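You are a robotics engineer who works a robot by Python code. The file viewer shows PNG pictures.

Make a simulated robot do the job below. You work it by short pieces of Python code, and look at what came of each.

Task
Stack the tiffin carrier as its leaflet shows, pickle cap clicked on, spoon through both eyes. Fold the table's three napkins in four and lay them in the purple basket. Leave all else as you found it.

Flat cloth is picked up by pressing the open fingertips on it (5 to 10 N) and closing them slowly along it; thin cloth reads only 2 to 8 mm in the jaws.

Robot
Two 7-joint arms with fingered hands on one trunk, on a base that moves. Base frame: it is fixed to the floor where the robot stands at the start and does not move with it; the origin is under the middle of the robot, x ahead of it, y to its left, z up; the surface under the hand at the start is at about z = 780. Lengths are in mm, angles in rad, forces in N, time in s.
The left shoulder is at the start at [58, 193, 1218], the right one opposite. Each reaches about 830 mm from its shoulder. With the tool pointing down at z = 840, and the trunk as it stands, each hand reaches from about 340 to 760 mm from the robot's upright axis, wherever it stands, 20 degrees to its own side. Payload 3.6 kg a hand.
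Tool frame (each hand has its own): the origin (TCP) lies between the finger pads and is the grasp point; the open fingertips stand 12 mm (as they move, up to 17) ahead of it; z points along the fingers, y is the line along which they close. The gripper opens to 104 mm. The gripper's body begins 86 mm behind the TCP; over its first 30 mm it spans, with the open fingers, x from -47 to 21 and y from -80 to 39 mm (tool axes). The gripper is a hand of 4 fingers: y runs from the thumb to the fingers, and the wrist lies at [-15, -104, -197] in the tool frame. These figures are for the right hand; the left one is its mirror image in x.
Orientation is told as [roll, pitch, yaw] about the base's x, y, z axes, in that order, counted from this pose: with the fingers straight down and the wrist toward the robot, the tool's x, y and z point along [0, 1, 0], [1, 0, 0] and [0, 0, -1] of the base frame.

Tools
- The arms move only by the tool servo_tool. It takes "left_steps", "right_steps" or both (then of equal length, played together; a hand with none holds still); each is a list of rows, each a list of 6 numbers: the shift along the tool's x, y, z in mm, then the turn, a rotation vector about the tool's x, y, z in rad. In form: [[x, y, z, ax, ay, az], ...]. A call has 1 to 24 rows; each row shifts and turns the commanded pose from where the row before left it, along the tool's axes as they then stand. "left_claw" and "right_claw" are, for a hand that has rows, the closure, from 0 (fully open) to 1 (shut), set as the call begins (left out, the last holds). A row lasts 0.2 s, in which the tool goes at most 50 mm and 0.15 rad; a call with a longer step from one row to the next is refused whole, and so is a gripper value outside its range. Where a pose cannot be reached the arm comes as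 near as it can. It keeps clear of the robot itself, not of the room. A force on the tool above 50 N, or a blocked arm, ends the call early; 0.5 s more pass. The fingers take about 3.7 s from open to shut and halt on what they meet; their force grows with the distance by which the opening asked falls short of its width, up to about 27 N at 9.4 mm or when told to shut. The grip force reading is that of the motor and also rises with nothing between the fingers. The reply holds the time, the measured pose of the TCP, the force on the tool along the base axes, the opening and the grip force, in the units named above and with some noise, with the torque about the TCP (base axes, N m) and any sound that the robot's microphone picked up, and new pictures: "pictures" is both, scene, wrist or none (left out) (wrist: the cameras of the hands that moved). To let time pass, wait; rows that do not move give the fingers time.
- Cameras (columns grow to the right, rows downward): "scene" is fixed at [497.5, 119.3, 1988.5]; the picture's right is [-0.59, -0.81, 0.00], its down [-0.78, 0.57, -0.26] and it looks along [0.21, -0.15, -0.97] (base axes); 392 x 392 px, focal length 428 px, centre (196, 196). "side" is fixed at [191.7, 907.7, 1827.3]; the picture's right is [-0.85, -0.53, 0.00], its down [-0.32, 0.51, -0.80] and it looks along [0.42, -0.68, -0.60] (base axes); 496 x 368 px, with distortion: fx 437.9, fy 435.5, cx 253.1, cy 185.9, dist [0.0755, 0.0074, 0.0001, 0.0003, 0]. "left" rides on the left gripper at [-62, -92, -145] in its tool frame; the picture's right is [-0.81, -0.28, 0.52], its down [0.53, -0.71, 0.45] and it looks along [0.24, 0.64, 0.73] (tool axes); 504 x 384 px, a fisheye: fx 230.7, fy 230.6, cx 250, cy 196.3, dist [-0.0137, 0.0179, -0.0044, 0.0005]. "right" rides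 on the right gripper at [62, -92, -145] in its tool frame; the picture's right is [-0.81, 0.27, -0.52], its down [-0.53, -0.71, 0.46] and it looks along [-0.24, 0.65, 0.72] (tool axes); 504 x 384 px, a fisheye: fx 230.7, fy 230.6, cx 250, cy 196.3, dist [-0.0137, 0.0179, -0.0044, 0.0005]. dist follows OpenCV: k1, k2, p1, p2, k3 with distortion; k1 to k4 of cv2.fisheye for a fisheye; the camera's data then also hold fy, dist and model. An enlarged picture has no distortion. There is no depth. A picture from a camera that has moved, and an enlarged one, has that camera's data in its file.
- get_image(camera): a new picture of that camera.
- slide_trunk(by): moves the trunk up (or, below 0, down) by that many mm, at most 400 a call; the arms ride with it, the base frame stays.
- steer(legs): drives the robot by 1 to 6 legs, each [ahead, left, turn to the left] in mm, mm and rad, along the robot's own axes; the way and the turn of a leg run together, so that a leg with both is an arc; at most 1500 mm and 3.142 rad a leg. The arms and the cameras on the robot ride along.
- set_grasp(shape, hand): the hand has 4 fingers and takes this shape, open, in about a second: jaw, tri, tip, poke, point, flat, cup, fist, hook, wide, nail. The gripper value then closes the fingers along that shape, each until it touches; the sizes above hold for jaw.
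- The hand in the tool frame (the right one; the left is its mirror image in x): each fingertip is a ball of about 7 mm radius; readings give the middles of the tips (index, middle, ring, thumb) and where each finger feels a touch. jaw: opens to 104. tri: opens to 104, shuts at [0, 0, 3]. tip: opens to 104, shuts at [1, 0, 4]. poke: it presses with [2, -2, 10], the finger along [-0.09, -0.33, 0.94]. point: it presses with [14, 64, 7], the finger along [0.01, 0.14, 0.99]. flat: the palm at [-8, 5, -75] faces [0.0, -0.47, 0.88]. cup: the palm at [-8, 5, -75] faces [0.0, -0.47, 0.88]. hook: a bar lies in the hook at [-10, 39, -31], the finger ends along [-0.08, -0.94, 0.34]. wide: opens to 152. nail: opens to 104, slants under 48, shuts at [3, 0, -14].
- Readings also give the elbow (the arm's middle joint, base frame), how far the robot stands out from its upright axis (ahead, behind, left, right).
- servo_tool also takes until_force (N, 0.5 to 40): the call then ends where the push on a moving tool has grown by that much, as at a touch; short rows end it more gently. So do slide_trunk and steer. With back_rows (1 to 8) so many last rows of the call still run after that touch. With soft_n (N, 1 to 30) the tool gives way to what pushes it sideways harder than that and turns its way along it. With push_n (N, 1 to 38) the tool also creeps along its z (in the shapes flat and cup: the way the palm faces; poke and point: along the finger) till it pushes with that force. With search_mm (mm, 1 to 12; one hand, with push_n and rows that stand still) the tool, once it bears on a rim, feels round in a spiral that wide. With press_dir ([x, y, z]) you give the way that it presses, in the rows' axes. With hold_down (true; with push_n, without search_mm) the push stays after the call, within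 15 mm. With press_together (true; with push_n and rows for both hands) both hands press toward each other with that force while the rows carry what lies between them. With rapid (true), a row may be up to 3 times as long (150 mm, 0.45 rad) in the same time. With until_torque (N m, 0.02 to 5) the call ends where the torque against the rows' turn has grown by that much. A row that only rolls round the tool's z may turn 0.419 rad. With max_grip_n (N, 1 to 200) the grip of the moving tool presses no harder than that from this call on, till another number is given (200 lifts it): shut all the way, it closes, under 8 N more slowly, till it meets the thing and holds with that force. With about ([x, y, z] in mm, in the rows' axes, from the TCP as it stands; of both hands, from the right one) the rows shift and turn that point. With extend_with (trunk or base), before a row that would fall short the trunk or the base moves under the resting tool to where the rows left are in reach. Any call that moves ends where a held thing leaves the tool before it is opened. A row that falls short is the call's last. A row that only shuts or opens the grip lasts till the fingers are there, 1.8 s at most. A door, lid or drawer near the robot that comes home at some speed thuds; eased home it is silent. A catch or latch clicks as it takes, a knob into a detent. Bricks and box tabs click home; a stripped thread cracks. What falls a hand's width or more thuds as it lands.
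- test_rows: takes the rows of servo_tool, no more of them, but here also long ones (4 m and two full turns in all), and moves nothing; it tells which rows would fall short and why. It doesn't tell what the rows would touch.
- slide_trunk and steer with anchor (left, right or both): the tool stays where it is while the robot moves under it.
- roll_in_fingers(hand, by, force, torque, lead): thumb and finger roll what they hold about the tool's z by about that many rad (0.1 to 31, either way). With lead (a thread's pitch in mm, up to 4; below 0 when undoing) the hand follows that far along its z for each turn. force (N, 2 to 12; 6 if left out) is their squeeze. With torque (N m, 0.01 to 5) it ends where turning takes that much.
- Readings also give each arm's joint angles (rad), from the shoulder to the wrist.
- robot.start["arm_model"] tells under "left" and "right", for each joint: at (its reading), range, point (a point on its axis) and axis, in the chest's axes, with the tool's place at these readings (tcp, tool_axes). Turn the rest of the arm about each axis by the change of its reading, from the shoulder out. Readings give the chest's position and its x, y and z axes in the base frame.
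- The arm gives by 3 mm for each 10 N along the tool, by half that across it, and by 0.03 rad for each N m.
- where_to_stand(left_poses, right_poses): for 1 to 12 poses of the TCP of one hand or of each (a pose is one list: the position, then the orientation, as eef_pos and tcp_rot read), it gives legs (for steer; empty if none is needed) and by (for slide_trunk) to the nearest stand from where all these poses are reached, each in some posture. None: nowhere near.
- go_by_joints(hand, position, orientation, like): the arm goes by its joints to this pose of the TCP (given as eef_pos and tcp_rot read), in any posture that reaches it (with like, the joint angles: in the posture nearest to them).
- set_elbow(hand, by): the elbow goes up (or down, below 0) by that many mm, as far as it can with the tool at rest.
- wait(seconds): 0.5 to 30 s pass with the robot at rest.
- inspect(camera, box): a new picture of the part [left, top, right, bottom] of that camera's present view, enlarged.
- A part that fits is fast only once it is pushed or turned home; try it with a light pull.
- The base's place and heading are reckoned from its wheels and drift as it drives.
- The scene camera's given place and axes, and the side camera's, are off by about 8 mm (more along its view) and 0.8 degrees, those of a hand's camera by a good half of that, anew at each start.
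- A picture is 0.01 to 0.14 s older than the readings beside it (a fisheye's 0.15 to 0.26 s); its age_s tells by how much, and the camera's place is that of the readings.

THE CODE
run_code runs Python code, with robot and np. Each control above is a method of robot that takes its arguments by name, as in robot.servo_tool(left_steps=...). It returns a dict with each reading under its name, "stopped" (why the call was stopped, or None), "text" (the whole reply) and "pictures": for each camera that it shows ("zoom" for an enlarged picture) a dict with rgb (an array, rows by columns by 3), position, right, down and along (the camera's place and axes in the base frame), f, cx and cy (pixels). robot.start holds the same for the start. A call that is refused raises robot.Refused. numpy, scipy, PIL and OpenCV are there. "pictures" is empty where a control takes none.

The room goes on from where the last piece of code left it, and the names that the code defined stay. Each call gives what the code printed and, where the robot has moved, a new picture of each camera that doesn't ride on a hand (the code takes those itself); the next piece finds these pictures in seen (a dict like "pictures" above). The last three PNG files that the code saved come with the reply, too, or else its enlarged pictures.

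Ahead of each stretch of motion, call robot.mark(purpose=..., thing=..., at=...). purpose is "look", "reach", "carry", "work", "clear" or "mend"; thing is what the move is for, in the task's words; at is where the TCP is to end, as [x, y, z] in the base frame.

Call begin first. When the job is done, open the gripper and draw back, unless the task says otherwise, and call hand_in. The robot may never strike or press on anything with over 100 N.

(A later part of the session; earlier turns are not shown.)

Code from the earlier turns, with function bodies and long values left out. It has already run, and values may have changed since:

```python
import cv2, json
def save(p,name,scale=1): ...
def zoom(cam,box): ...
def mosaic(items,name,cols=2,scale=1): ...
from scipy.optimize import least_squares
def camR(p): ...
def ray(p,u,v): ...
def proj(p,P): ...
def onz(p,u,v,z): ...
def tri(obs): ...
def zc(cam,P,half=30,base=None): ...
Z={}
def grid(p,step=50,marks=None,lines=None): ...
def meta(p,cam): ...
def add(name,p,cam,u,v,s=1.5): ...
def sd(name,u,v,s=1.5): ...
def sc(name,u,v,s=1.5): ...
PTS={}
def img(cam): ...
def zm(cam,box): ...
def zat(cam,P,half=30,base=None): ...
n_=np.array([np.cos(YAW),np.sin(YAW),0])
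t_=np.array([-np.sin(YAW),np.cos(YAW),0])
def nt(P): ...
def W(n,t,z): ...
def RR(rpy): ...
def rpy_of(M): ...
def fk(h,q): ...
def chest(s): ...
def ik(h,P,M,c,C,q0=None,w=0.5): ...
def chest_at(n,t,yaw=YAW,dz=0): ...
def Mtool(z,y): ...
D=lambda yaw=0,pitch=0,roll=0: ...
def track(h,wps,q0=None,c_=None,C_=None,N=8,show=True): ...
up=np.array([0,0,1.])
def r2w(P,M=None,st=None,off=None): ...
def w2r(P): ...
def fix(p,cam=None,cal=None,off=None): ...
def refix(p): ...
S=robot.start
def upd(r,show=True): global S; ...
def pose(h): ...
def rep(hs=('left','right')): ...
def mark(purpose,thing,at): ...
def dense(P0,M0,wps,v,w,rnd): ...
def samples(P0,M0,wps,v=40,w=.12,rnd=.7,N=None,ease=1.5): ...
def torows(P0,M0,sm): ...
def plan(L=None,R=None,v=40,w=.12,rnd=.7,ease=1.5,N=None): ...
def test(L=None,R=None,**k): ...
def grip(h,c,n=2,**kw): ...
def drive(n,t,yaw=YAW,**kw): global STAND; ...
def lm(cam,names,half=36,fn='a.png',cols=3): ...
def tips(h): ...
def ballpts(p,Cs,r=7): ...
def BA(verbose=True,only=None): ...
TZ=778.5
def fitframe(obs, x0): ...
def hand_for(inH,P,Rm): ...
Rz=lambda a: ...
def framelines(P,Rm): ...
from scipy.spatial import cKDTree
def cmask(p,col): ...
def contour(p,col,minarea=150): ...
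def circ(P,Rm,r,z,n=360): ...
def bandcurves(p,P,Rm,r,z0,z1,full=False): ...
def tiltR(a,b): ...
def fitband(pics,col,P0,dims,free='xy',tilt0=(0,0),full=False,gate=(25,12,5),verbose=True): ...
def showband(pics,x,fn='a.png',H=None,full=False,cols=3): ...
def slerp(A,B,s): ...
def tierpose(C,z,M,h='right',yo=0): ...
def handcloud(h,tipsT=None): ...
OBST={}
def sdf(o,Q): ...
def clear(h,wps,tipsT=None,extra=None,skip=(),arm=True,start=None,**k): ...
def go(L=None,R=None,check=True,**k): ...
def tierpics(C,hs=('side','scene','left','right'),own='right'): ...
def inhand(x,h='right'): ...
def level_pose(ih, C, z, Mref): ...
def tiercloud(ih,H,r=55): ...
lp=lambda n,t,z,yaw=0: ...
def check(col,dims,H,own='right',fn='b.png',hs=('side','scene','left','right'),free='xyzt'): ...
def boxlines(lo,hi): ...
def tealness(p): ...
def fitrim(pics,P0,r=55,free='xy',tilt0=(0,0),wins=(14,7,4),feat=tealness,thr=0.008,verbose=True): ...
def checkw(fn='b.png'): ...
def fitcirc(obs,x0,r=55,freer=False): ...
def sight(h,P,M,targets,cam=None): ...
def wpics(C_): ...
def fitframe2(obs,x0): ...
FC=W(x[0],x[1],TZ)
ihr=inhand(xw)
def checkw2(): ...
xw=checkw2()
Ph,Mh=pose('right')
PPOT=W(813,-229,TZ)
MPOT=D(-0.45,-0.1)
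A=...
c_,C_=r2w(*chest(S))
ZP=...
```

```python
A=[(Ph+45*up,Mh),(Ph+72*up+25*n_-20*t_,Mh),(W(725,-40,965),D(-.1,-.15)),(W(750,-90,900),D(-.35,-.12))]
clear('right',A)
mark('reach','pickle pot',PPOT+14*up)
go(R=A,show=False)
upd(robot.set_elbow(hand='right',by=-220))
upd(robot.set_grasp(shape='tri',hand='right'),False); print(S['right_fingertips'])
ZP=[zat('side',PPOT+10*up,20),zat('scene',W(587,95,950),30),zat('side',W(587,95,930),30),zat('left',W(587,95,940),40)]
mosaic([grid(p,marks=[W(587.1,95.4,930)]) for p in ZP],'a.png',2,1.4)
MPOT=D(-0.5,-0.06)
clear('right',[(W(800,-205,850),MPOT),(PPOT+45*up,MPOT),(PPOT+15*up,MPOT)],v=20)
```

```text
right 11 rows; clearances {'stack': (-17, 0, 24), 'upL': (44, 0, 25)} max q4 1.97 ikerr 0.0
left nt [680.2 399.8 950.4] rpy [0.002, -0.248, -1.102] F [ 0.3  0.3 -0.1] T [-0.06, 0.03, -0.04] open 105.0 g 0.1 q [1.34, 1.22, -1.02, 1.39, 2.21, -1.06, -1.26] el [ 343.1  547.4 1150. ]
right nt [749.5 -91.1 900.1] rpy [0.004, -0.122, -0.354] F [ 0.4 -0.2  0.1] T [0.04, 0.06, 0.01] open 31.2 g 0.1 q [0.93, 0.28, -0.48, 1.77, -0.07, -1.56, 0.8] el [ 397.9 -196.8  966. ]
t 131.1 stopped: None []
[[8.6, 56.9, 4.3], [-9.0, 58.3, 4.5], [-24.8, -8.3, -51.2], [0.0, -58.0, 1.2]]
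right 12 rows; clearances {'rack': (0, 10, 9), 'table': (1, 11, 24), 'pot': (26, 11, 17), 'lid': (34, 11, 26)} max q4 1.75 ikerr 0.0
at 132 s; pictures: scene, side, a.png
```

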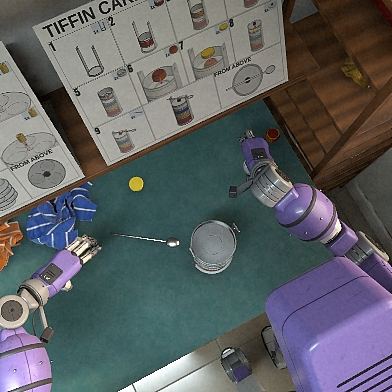

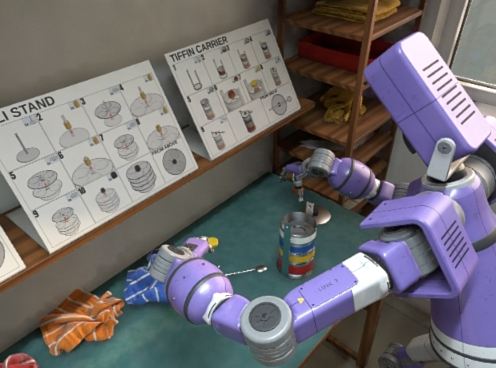

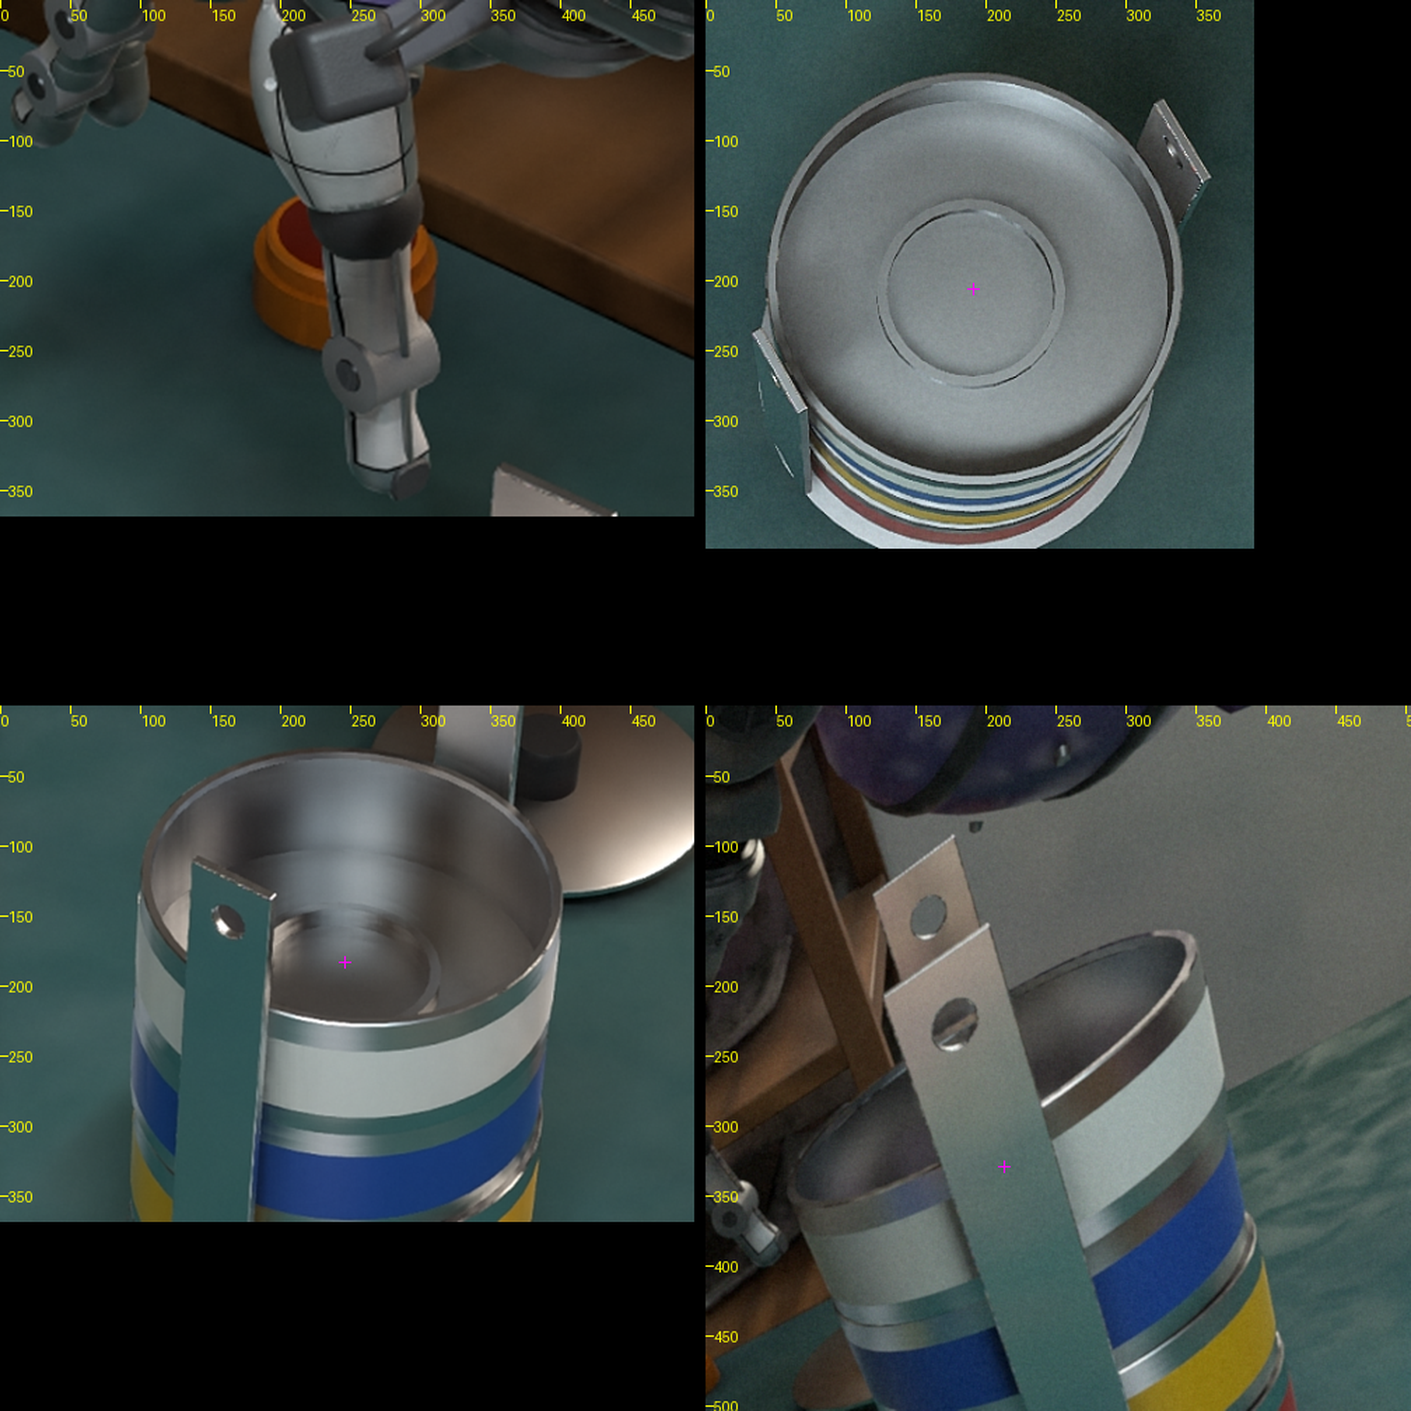

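```python
RING=tri([(ZP[1],189.2,209.3),(ZP[2],247.9,187.4)]); print(nt(RING[0]),RING[1]); RING=RING[0]
tp=[[9,37,4],[-9,37,4],[-25,-8,-51],[0,-38,2]]
wp=[(W(795,-200,865),MPOT),(PPOT+62*up,MPOT),(PPOT+45*up,MPOT)]
clear('right',wp,tipsT=tp,v=25)
go(R=wp,v=25,rc=0.40,hold=3); print(S['right_fingertips'])
def solidcurves(p,P,Rm,cyls):
    out=[]
    for r,z0,z1 in cyls: out.append(bandcurves(p,P,Rm,r,z0,z1,True))
    return np.concatenate(out)
def fitsolid(pics,col,P0,dims,mk,free,tilt0=(0,0),gate=(20,10,4),verbose=True):
    x=np.r_[P0,tilt0,dims].astype(float); ii=free
    cs=[contour(p,col) for p in pics]
    def dist(x,p,q):
        cv_=proj(p,solidcurves(p,x[:3],tiltR(x[3],x[4]),mk(x[5:]))); d,j=cKDTree(cv_).query(q)
        j2=np.where((j+1<len(cv_)),j+1,j-1); tn=cv_[j2]-cv_[j]; ln=np.linalg.norm(tn,axis=1); ok=(ln<8)&(ln>1e-6)&(d<40)
        e=q-cv_[j]; dd=np.abs(tn[:,0]*e[:,1]-tn[:,1]*e[:,0])/np.maximum(ln,1e-6)
        return np.where(ok&(d<ln+dd),dd,d)
    for g in gate:
        sel=[q[dist(x,p,q)<g][::2] if len(q) else q for p,q in zip(pics,cs)]
        sc_=[np.linalg.norm(p['position']-x[:3])/p['f'] for p in pics]
        def res(y):
            xx=x.copy(); xx[ii]=y
            return np.concatenate([dist(xx,p,q)*k for p,q,k in zip(pics,sel,sc_) if len(q)])
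        s=least_squares(res,x[ii],x_scale=np.array([1,1,1,.04,.04]+[1]*len(dims))[ii],loss='soft_l1',f_scale=.4,max_nfev=30); x[ii]=s.x
    if verbose: print(col,nt(x[:3]),'tilt',np.degrees(nt(tiltR(x[3],x[4])[:,2])[:2]),'dims',x[5:],[(p['cam'],len(q),round(float(np.median(dist(x,p,q))*k),2) if len(q) else None) for p,q,k in zip(pics,sel,sc_)])
    return x
def showsolid(pics,x,mk,fn='a.png',cols=2,scale=1,more=[]):
    mosaic([grid(p,lines=[solidcurves(p,x[:3],tiltR(x[3],x[4]),mk(x[5:]))[::5]]+more) for p in pics],fn,cols,scale)
mkpot=lambda d:[(d[0],0,d[1]),(d[2],d[1],d[3])]
pics=[zat('side',PPOT+10*up,20),zat('scene',PPOT+10*up,20),zat('right',PPOT+10*up,40),zat('left',PPOT+10*up,20)]
xp=fitsolid(pics,'orange',PPOT,[21,14,18,20],mkpot,[0,1,2,5,6,7,8]); showsolid(pics,xp,mkpot)
```

```text
[586.4  96.3 928.9] [0.4, 0.4]
right 9 rows; clearances {'rack': (4, 8, 32), 'pot': (18, 8, 24), 'table': (32, 8, 24)} max q4 1.75 ikerr 0.0
right nt [ 812.6 -229.4  823.1] rpy [0.003, -0.061, -0.502] F [ 0.4 -0.1  0.4] T [0.04, 0.08, 0.0] open 61.5 g 0.0 q [1.02, 0.36, -0.33, 1.23, 0.03, -1.19, 0.73] el [ 417.  -223.2  991. ]
t 134.8 stopped: None [('left_mean force', [0.23, 0.35, -0.04]), ('right_mean force', [0.36, -0.27, 0.34]), ("right joints allow a turn about the tool's z of", [1.047, -1.396])]
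[[9.7, 38.4, 3.6], [-9.2, 37.9, 3.9], [-24.6, -6.7, -54.6], [-0.2, -40.0, 2.9]]
orange [ 811.9 -229.5  778.2] tilt [0. 0.] dims [21.6 14.1 17.8 27. ] [('side', 164, 0.49), ('scene', 67, 0.73), ('right', 293, 0.25), ('left', 93, 0.77)]
at 135 s; pictures: scene, side, a.png
```

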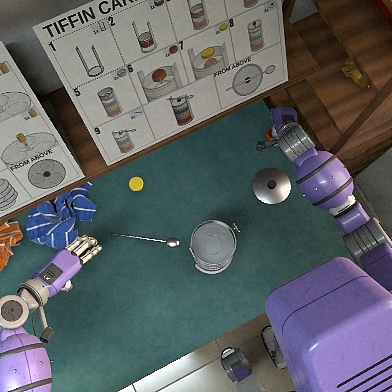

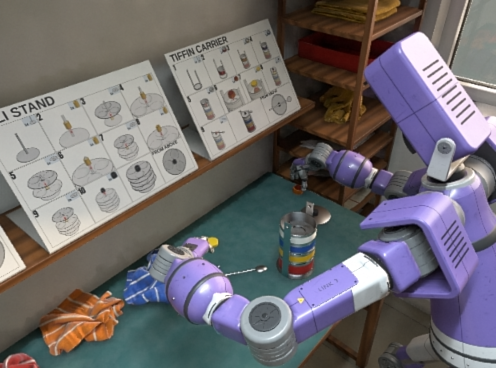

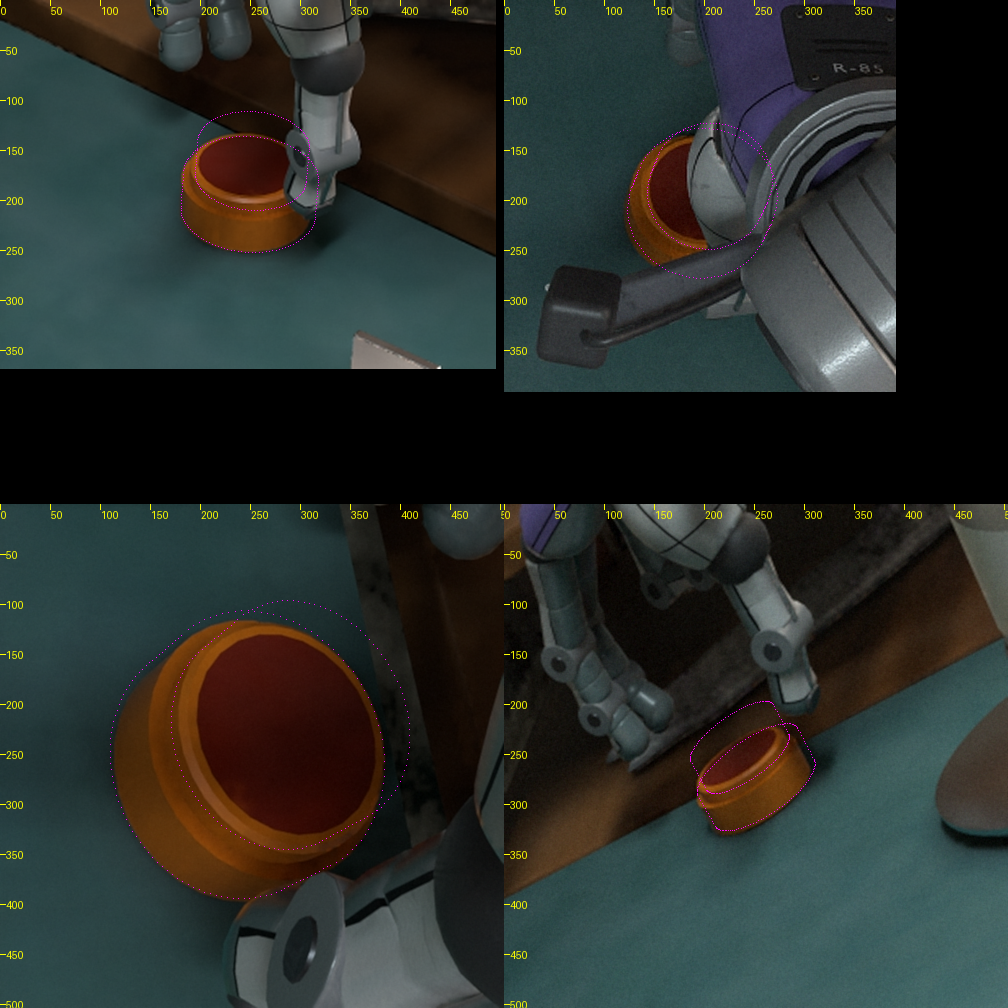

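```python
DP=[21.1,13,17.6,19]
xp=fitsolid(pics,'orange',xp[:3],DP,mkpot,[0,1,2],gate=(12,6,3)); PPOT=xp[:3].copy(); PPOT[2]=TZ
MPOT=D(-0.5,-0.015)
go(R=[(PPOT+14*up,MPOT)],v=12)
grip('right',0.75,3,max_grip_n=10); print(S.get('right_touch'))
mark('carry','pickle pot',RING+10*up)
go(R=[(PPOT+40*up,MPOT)],v=10,hold=1)
Ph,Mh=pose('right'); C_=Ph-14*up
pics=[zat('side',C_+10*up,20),zat('scene',C_+10*up,20),zat('right',C_+10*up,45),zat('left',C_+10*up,20)]
xp=fitsolid(pics,'orange',C_,DP,mkpot,[0,1,2,3,4],gate=(15,8,3)); showsolid(pics,xp,mkpot); print(inhand(xp))
```

```text
orange [ 811.1 -229.2  778.8] tilt [0. 0.] dims [21.1 13.  17.6 19. ] [('side', 115, 0.56), ('scene', 31, 0.4), ('right', 335, 0.11), ('left', 26, 0.85)]
right nt [ 811.1 -229.2  792.7] rpy [-0.005, -0.012, -0.5] F [ 0.3 -0.1  0.6] T [0.04, 0.08, 0.0] open 61.5 g 0.0 q [1.04, 0.33, -0.34, 1.11, 0.04, -1.13, 0.71] el [ 422.9 -215.2  992. ]
t 136.0 stopped: None [("right joints allow a turn about the tool's z of", [0.873, -1.222])]
right nt [ 810.8 -229.5  792.7] rpy [-0.005, -0.012, -0.5] F [ 0.3 -0.2  0.6] T [0.05, 0.07, 0.0] open 36.0 g 8.7 q [1.04, 0.34, -0.34, 1.11, 0.04, -1.13, 0.71] el [ 422.9 -215.2  992. ]
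t 137.9 stopped: None [('left_mean force', [0.25, 0.39, -0.06]), ('right_mean force', [0.27, -0.16, 0.71]), ('right_touch', [[7.7, 19.4, 3.8], [-6.4, 18.2, 4.4], None, [-1.0, -20.7, 2.2]]), ("right joints allow a turn about the tool's z of", [0.873, -1.222])]
[[9.3, 23.6, 3.5], [-7.8, 23.0, 3.9], [-25.3, -6.1, -65.6], [-0.1, -26.1, 1.6]]
[[7.7, 19.4, 3.8], [-6.4, 18.2, 4.4], None, [-1.0, -20.7, 2.2]]
right nt [ 811.  -228.6  818.6] rpy [0.004, -0.014, -0.502] F [ 0.4 -0.4 -0.2] T [0.05, 0.05, 0.01] open 34.2 g 10.5 q [1.05, 0.36, -0.35, 1.19, 0.08, -1.21, 0.72] el [ 423.3 -224.3  996.1]
t 139.3 stopped: None [('right_touch', [[8.2, 19.7, 4.2], [-7.0, 17.2, 4.1], None, [0.5, -21.3, 2.7]]), ("right joints allow a turn about the tool's z of", [1.047, -1.396])]
orange [ 810.5 -227.6  805.4] tilt [-4.3  4.1] dims [21.1 13.  17.6 19. ] [('side', 124, 0.32), ('scene', 54, 0.48), ('right', 218, 0.18), ('left', 58, 0.21)]
(array([ 0.7, -1.1, 13.2]), array([ 0. , -0.1, -1. ]))
at 139 s; pictures: scene, side, a.png
```

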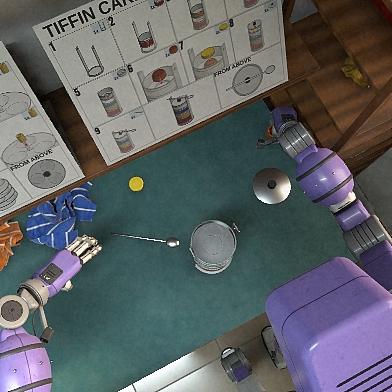

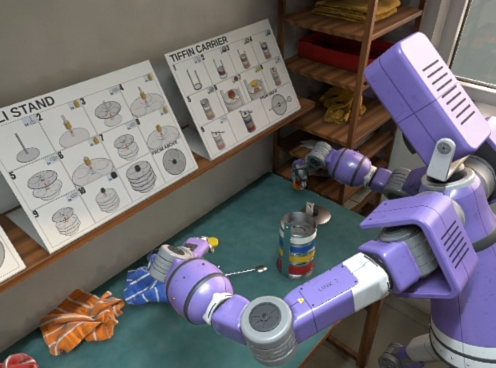

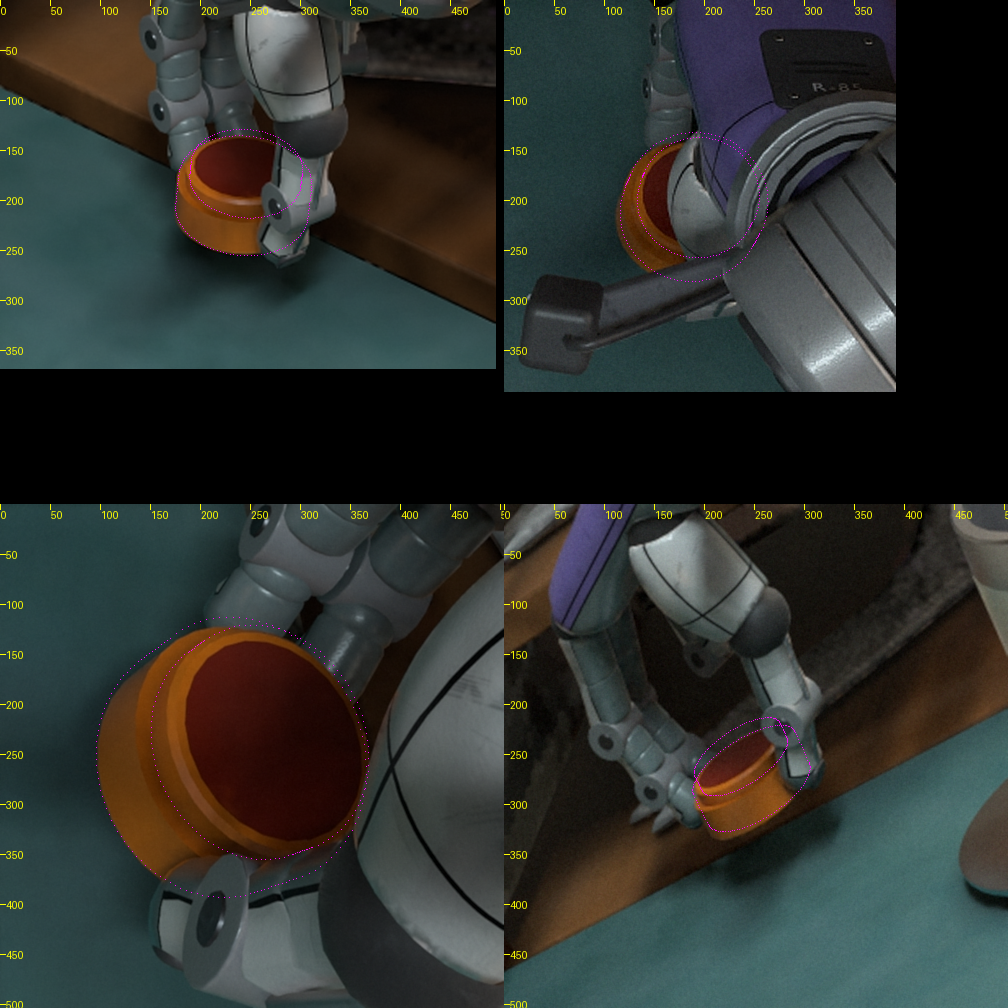

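```python
IH=(np.array([0,-1.0,14]),MPOT.T@up); del OBST['pot']
wp=[lp(775,-160,850,-.4),lp(700,-10,960,-.1),lp(670,80,1015,0),lp(590,96,1015,.05),lp(586.4,96.3,985,.05),lp(586.4,96.3,940,.05)]
clear('right',wp,extra=np.array([[0,0,5,23.]]),skip=('stack',),v=30)
go(R=wp,v=30,hold=1)
Ph,Mh=pose('right'); C_=Ph+Mh@IH[0]
def potpics(C_): return [zat('side',C_+5*up,20),zat('scene',C_+5*up,22),zat('right',C_+5*up,45)]
pics=potpics(C_)
xp=fitsolid(pics,'orange',C_,DP,mkpot,[0,1,2],gate=(10,6,3)); showsolid(pics,xp,mkpot,cols=3,more=[circ(RING,np.eye(3),22.5,0,90),circ(RING,np.eye(3),25.5,0,90)]); print(inhand(xp))
```

```text
right 21 rows; clearances {'rack': (9, 0, 32), 'table': (17, 0, 46), 'upR': (25, 20, 18), 'upL': (34, 20, 46), 'lid': (44, 2, 24)} max q4 2.2 ikerr 0.0
right nt [586.1  97.  952.2] rpy [-0.003, -0.016, 0.051] F [ 0.3 -0.2 -0.1] T [0.02, 0.06, 0.01] open 34.0 g 9.8 q [1.52, 0.36, -1.39, 2.17, 0.53, -1.84, 1.5] el [ 498.2 -204.8 1087. ]
t 143.9 stopped: None [('right_touch', [[7.1, 18.7, 3.3], [-8.1, 18.7, 3.9], None, [-0.4, -21.1, 3.1]]), ("right joints allow a turn about the tool's z of", [1.396, -4.363])]
orange [584.9  97.3 937.6] tilt [0. 0.] dims [21.1 13.  17.6 19. ] [('side', 128, 0.24), ('scene', 48, 0.48), ('right', 272, 0.13)]
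(array([ 0.4, -1.4, 14.6]), array([-0.,  0., -1.]))
at 144 s; pictures: scene, side, a.png
```

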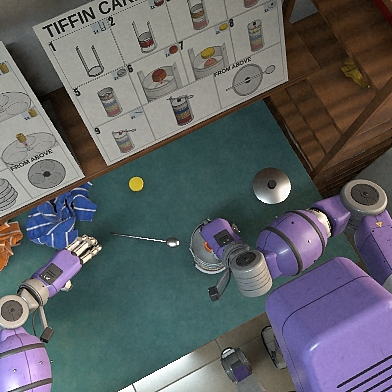

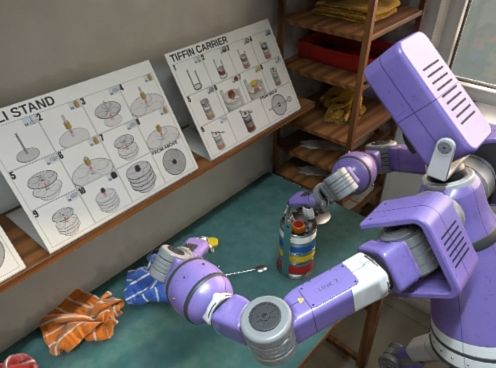

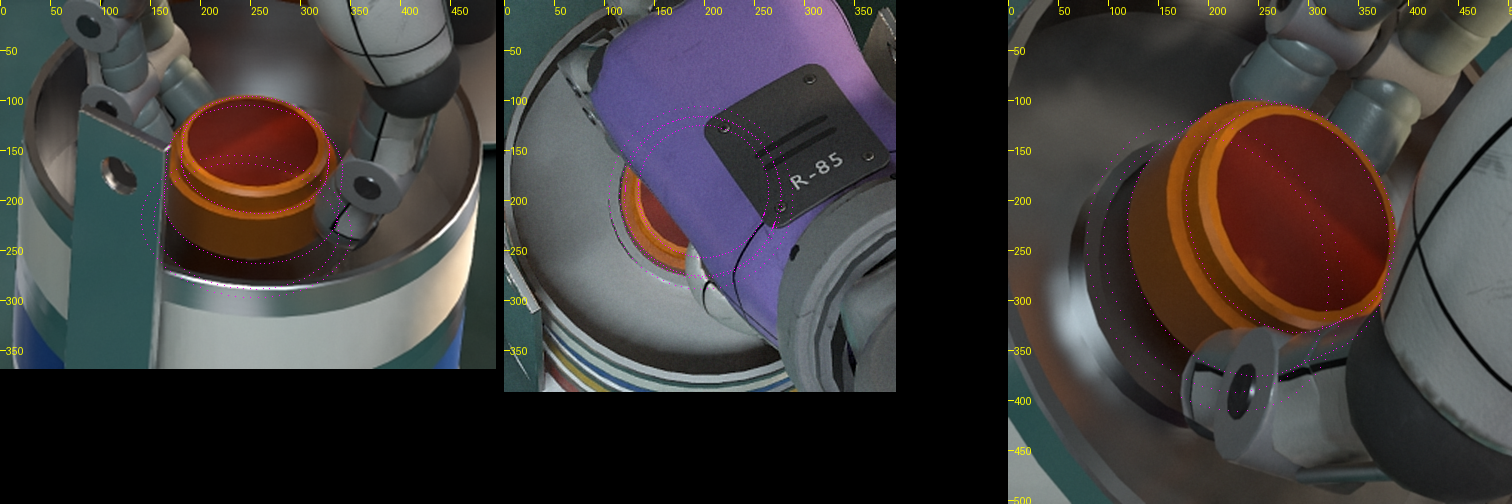

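```python
Ph,Mh=pose('right'); d=1.0*n_-0.8*t_
r=go(R=[(Ph+d-4*up,Mh),(Ph+d-19*up,Mh)],v=2.5,until_force=3,ease=.5)
Ph,Mh=pose('right'); C_=Ph+Mh@IH[0]
pics=potpics(C_)
xp=fitsolid(pics,'orange',C_,DP,mkpot,[0,1,2],gate=(10,6,3)); showsolid(pics,xp,mkpot,cols=3,more=[circ(RING,np.eye(3),22.5,0,90),circ(RING,np.eye(3),25.5,0,90)]); print(inhand(xp))
```

```text
right nt [588.1  96.2 940.9] rpy [-0.003, -0.017, 0.051] F [ 0.4 -0.4  1.3] T [0.02, 0.05, 0.02] open 34.0 g 9.7 q [1.5, 0.36, -1.4, 2.16, 0.5, -1.81, 1.49] el [ 494.6 -207.4 1081. ]
t 146.1 stopped: stopped in row 8 (right hand): the force on the tool changed by as much as was asked; the commanded pose now lies on the row's line, as far along as the tool got [('right_touch', [[6.9, 18.3, 4.0], [-8.7, 18.1, 5.5], None, [0.0, -21.1, 3.3]]), ("right joints allow a turn about the tool's z of", [1.396, -4.363]), ('stopped in row 8 (right hand)', "the force on the tool changed by as much as was asked; the commanded pose now lies on the row's line, as far along as the tool got")]
orange [586.9  96.5 926.4] tilt [0. 0.] dims [21.1 13.  17.6 19. ] [('side', 113, 0.29), ('scene', 40, 0.37), ('right', 194, 0.13)]
(array([ 0.4, -1.5, 14.4]), array([-0.,  0., -1.]))
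at 146 s; pictures: scene, side, a.png
```

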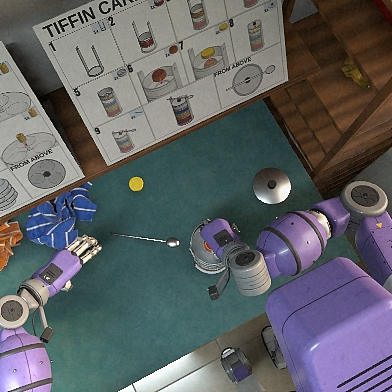

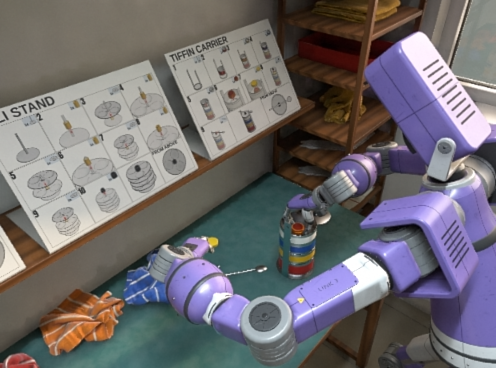

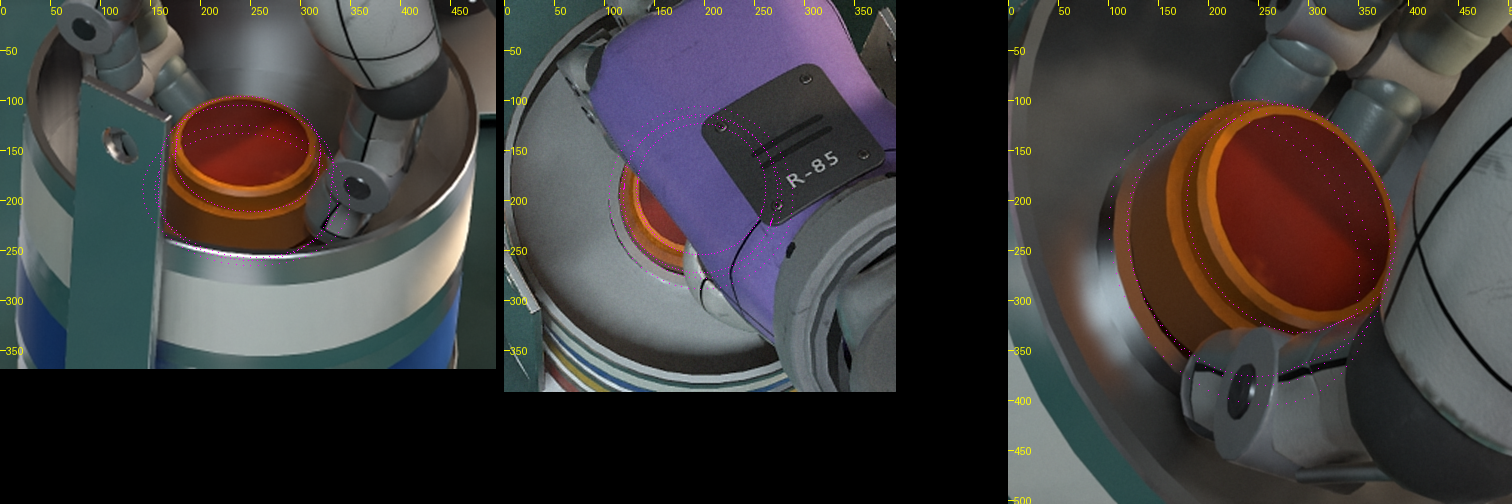

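```python
mark('clear','pickle pot',pose('right')[0]+80*up)
grip('right',0.52,1,max_grip_n=200)
pics=potpics(C_)
xp=fitsolid(pics,'orange',C_-2*up,DP,mkpot,[0,1,2],gate=(14,6,3)); showsolid(pics,xp,mkpot,cols=3,more=[circ(RING,np.eye(3),25.5,0,90)])
```

```text
right nt [587.4  96.2 941. ] rpy [-0.002, -0.016, 0.051] F [-1.2 -0.9  1. ] T [0.04, 0.01, 0.03] open 47.8 g 0.0 q [1.5, 0.36, -1.4, 2.16, 0.5, -1.81, 1.49] el [ 494.6 -207.4 1081. ]
t 147.8 stopped: None [('left_mean force', [0.31, 0.29, -0.19]), ('right_mean force', [-0.68, -0.48, 1.03]), ('right_touch', [None, [-9.9, 57.0, -17.0], None, [-1.1, -45.8, -18.9]]), ("right joints allow a turn about the tool's z of", [1.396, -4.363])]
[[9.1, 32.4, 4.5], [-7.7, 31.7, 3.0], [-25.2, -7.1, -57.0], [-0.3, -30.2, 2.8]]
orange [590.4  94.9 922.5] tilt [0. 0.] dims [21.1 13.  17.6 19. ] [('side', 125, 0.21), ('scene', 54, 0.5), ('right', 272, 0.18)]
at 148 s; pictures: scene, side, a.png
```

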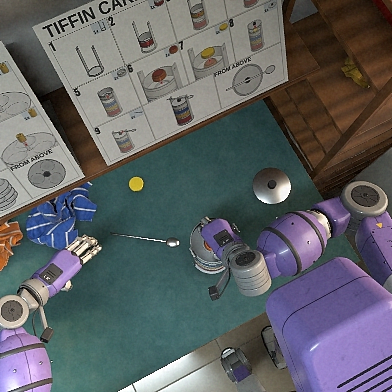

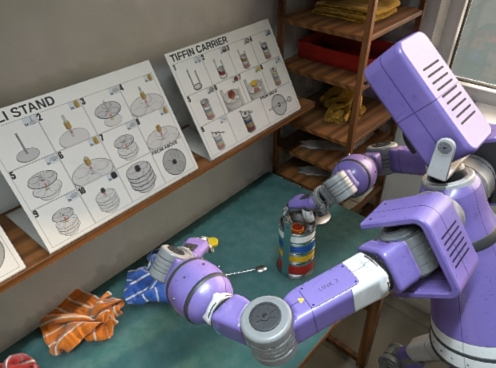

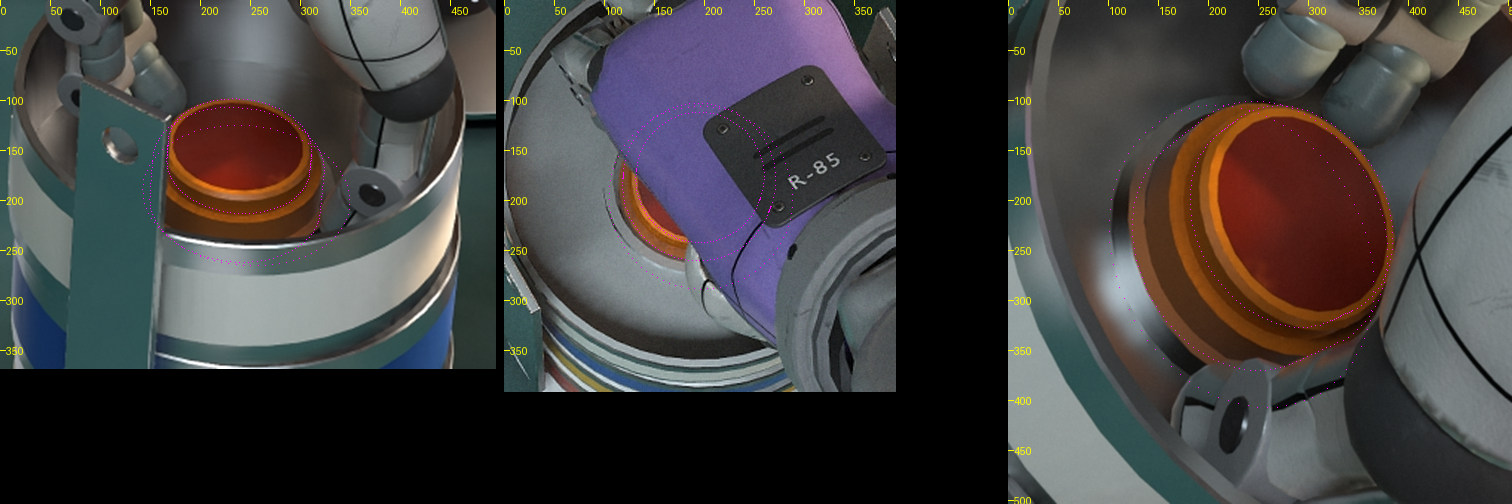

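```python
Ph,Mh=pose('right')
r=go(R=[(Ph-4.5*n_+0.8*t_,Mh),(Ph-5*n_+0.8*t_+12*up,Mh)],v=2.5,until_force=4,ease=.5)
Ph,Mh=pose('right')
RW=(W(640,-100,985),D(.7,-.1))
A=[(Ph+65*up,Mh),(W(600,60,1045),D(.15,-.1)),(W(625,-40,1035),D(.5,-.1)),RW]
clear('right',A,skip=('stack',))
go(R=A,hold=1)
Z1=[zat('side',FC+150*up,32),zat('scene',FC+170*up,30),zat('left',FC+150*up,40),zat('right',FC+150*up,50),zat('side',FC+50*up,32),zat('left',FC+50*up,36)]
mosaic([grid(p) for p in Z1],'a.png',3)
xw=fitrim([Z1[0],Z1[1],Z1[3]],W(587,95.4,959),free='xyzt',wins=(14,6,4))
xp=fitsolid([Z1[0],Z1[1],Z1[3]],'orange',W(587,95.4,923),DP,mkpot,[0,1,2],gate=(14,6,3))
```

```text
right nt [582.4  97.2 952. ] rpy [-0.002, -0.016, 0.051] F [ 0.2 -0.2  0.2] T [0.02, 0.05, 0.01] open 49.2 g 0.1 q [1.5, 0.35, -1.38, 2.18, 0.52, -1.85, 1.5] el [ 497.1 -204.  1083. ]
t 150.5 stopped: None [("right joints allow a turn about the tool's z of", [1.396, -4.363])]
right 10 rows; clearances {'upR': (26, 0, 20), 'upL': (40, 0, 0)} max q4 2.34 ikerr 0.0
right nt [ 640.2 -100.5  985.1] rpy [0.002, -0.099, 0.699] F [ 0.2 -0.1  0.2] T [0.0, 0.04, 0.02] open 49.2 g 0.0 q [1.59, 1.2, -1.28, 2.14, 1.22, -0.86, 0.29] el [ 357.1 -402.2 1171. ]
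t 153.0 stopped: None [("right joints allow a turn about the tool's z of", [2.443, -3.316])]
rim [585.6  93.6 958.4] tilt [1.5 0.5] r 55.0 [('side', 82), ('scene', 110), ('right', 91)] med 0.34
orange [584.4  92.2 926.2] tilt [0. 0.] dims [21.1 13.  17.6 19. ] [('side', 108, 0.32), ('scene', 158, 0.56), ('right', 86, 0.44)]
at 153 s; pictures: scene, side, a.png
```

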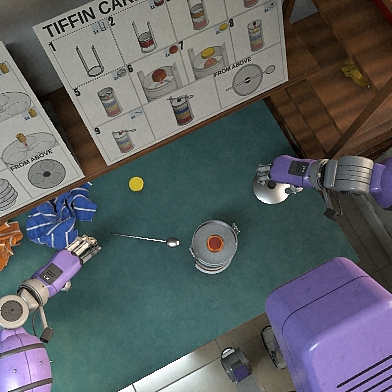

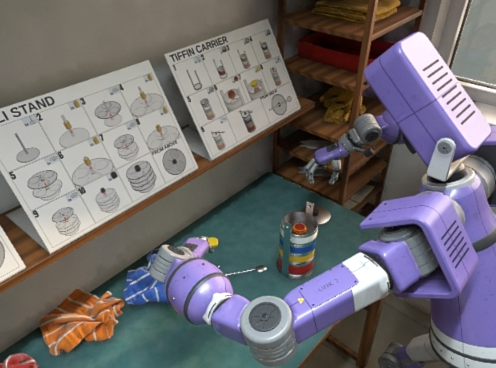

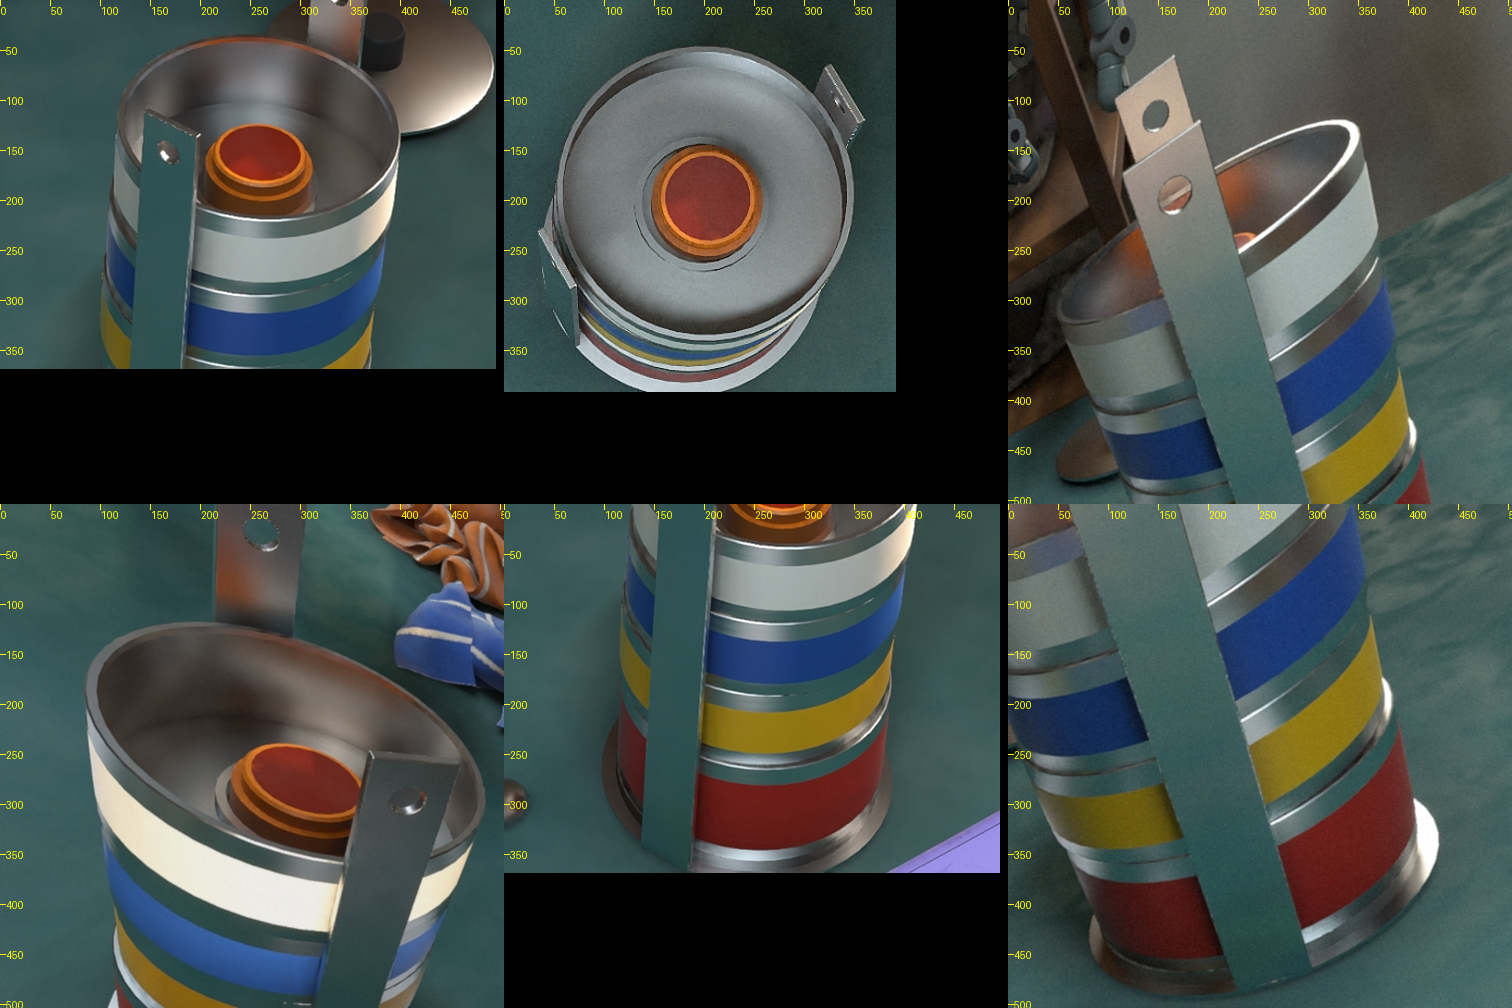

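```python
Z2=[zat('side',W(585,93,935),14),zat('scene',W(585,93,935),14),zat('right',W(585,93,935),25)]
def redness(p):
    a=cv2.GaussianBlur(p['rgb'].astype(np.float32),(0,0),0.8); s=a.sum(2)+20; return (a[...,1]-a[...,2])/s
xt=fitrim(Z2,W(584.4,92.2,944),r=15.5,free='xyztr',wins=(14,8,5),feat=redness,thr=.004)
mosaic([grid(p,lines=[circ(xt[:3],tiltR(*xt[3:5]),xt[5],0,90)]) for p in Z2],'a.png',3)
# the same rim while the pot stood on the table
xt0=fitrim([ZP0 for ZP0 in [fix(Z['sd'][2]|{'stand':0},'side'),fix(Z['sc'][1]|{'stand':0},'scene')]],W(811.5,-229.2,797.5),r=xt[5],free='xyz',wins=(6,4,3),feat=redness,thr=.004)
```

```text
rim [584.5  92.1 943.2] tilt [ 0.2 -0.5] r 15.7 [('side', 120), ('scene', 120), ('right', 25)] med 0.06
rim [ 812.1 -227.2  796.9] tilt [0. 0.] r 15.7 [('side', 82), ('scene', 119)] med 0.32
at 153 s; pictures: a.png
```

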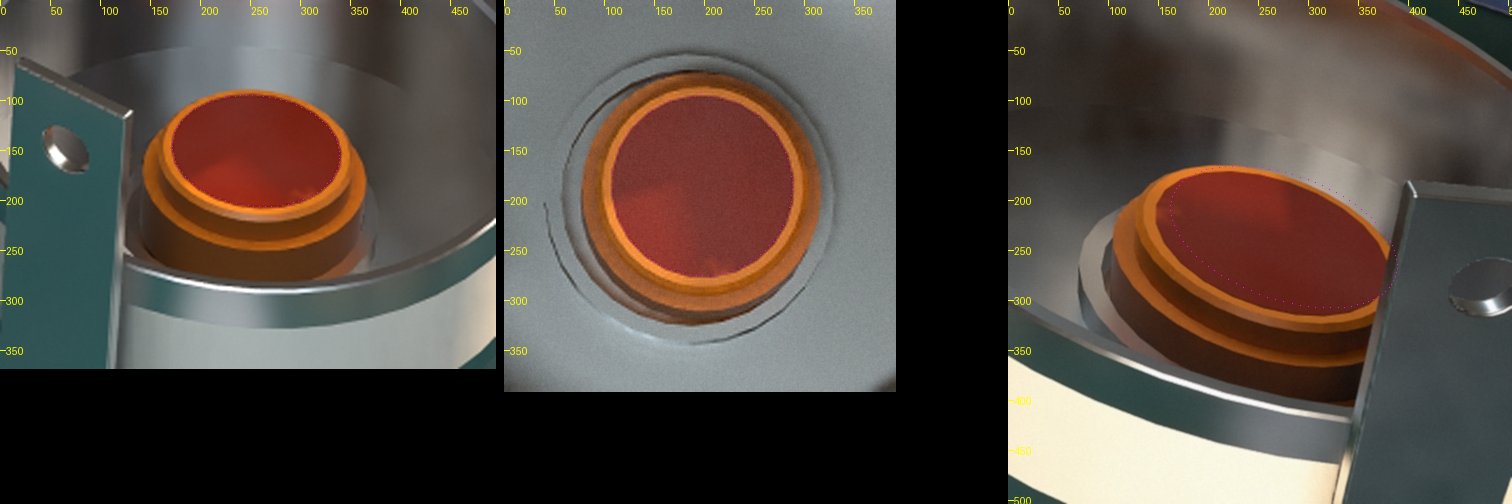

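```python
POT=xt[:3].copy()
PC=PTS['cap'].copy(); PC[2]=TZ; MC=D(-0.25,-0.02)
upd(robot.set_grasp(shape='tri',hand='left'),False)
wp=[(W(780,290,880),D(-.6,-.15)),(PC+60*up-5*n_,MC),(PC+36*up,MC)]
clear('left',wp+[(PC+11*up,MC)],v=30)
mark('reach','pickle cap',PC+11*up)
go(L=wp,v=30,lc=0.42,hold=2); print(S['left_fingertips'])
mkcap=lambda d:[(d[0],0,d[1])]
pics=[zat('side',PC+5*up,20),zat('scene',PC+5*up,20),zat('left',PC+5*up,40),zat('right',PC+5*up,20)]
xc=fitsolid(pics,'yel',PC,[21,8.5],mkcap,[0,1,2,5,6]); showsolid(pics,xc,mkcap)
```

```text
left 13 rows; clearances {'table': (-2, 12, 0)} max q4 1.46 ikerr 0.0
left nt [859.9 201.1 814.5] rpy [0.0, -0.021, -0.252] F [0.1 0.  0.1] T [0.0, 0.02, 0.0] open 61.0 g 0.1 q [1.53, 0.35, -1.36, 0.82, 1.02, -0.67, 0.34] el [ 503.4  343.1 1091. ]
t 157.0 stopped: None [('left_mean force', [-0.04, 0.12, 0.0]), ('right_mean force', [0.15, -0.08, 0.22]), ("left joints allow a turn about the tool's z of", [0.0, -1.047])]
[[-9.3, 36.7, 3.9], [8.5, 37.6, 4.1], [25.0, -6.8, -54.5], [0.3, -37.5, 3.4]]
yel [861.2 200.8 776.8] tilt [0. 0.] dims [20.8  9.1] [('side', 142, 0.16), ('scene', 66, 0.36), ('left', 207, 0.61), ('right', 184, 0.35)]
at 157 s; pictures: scene, side, a.png
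```

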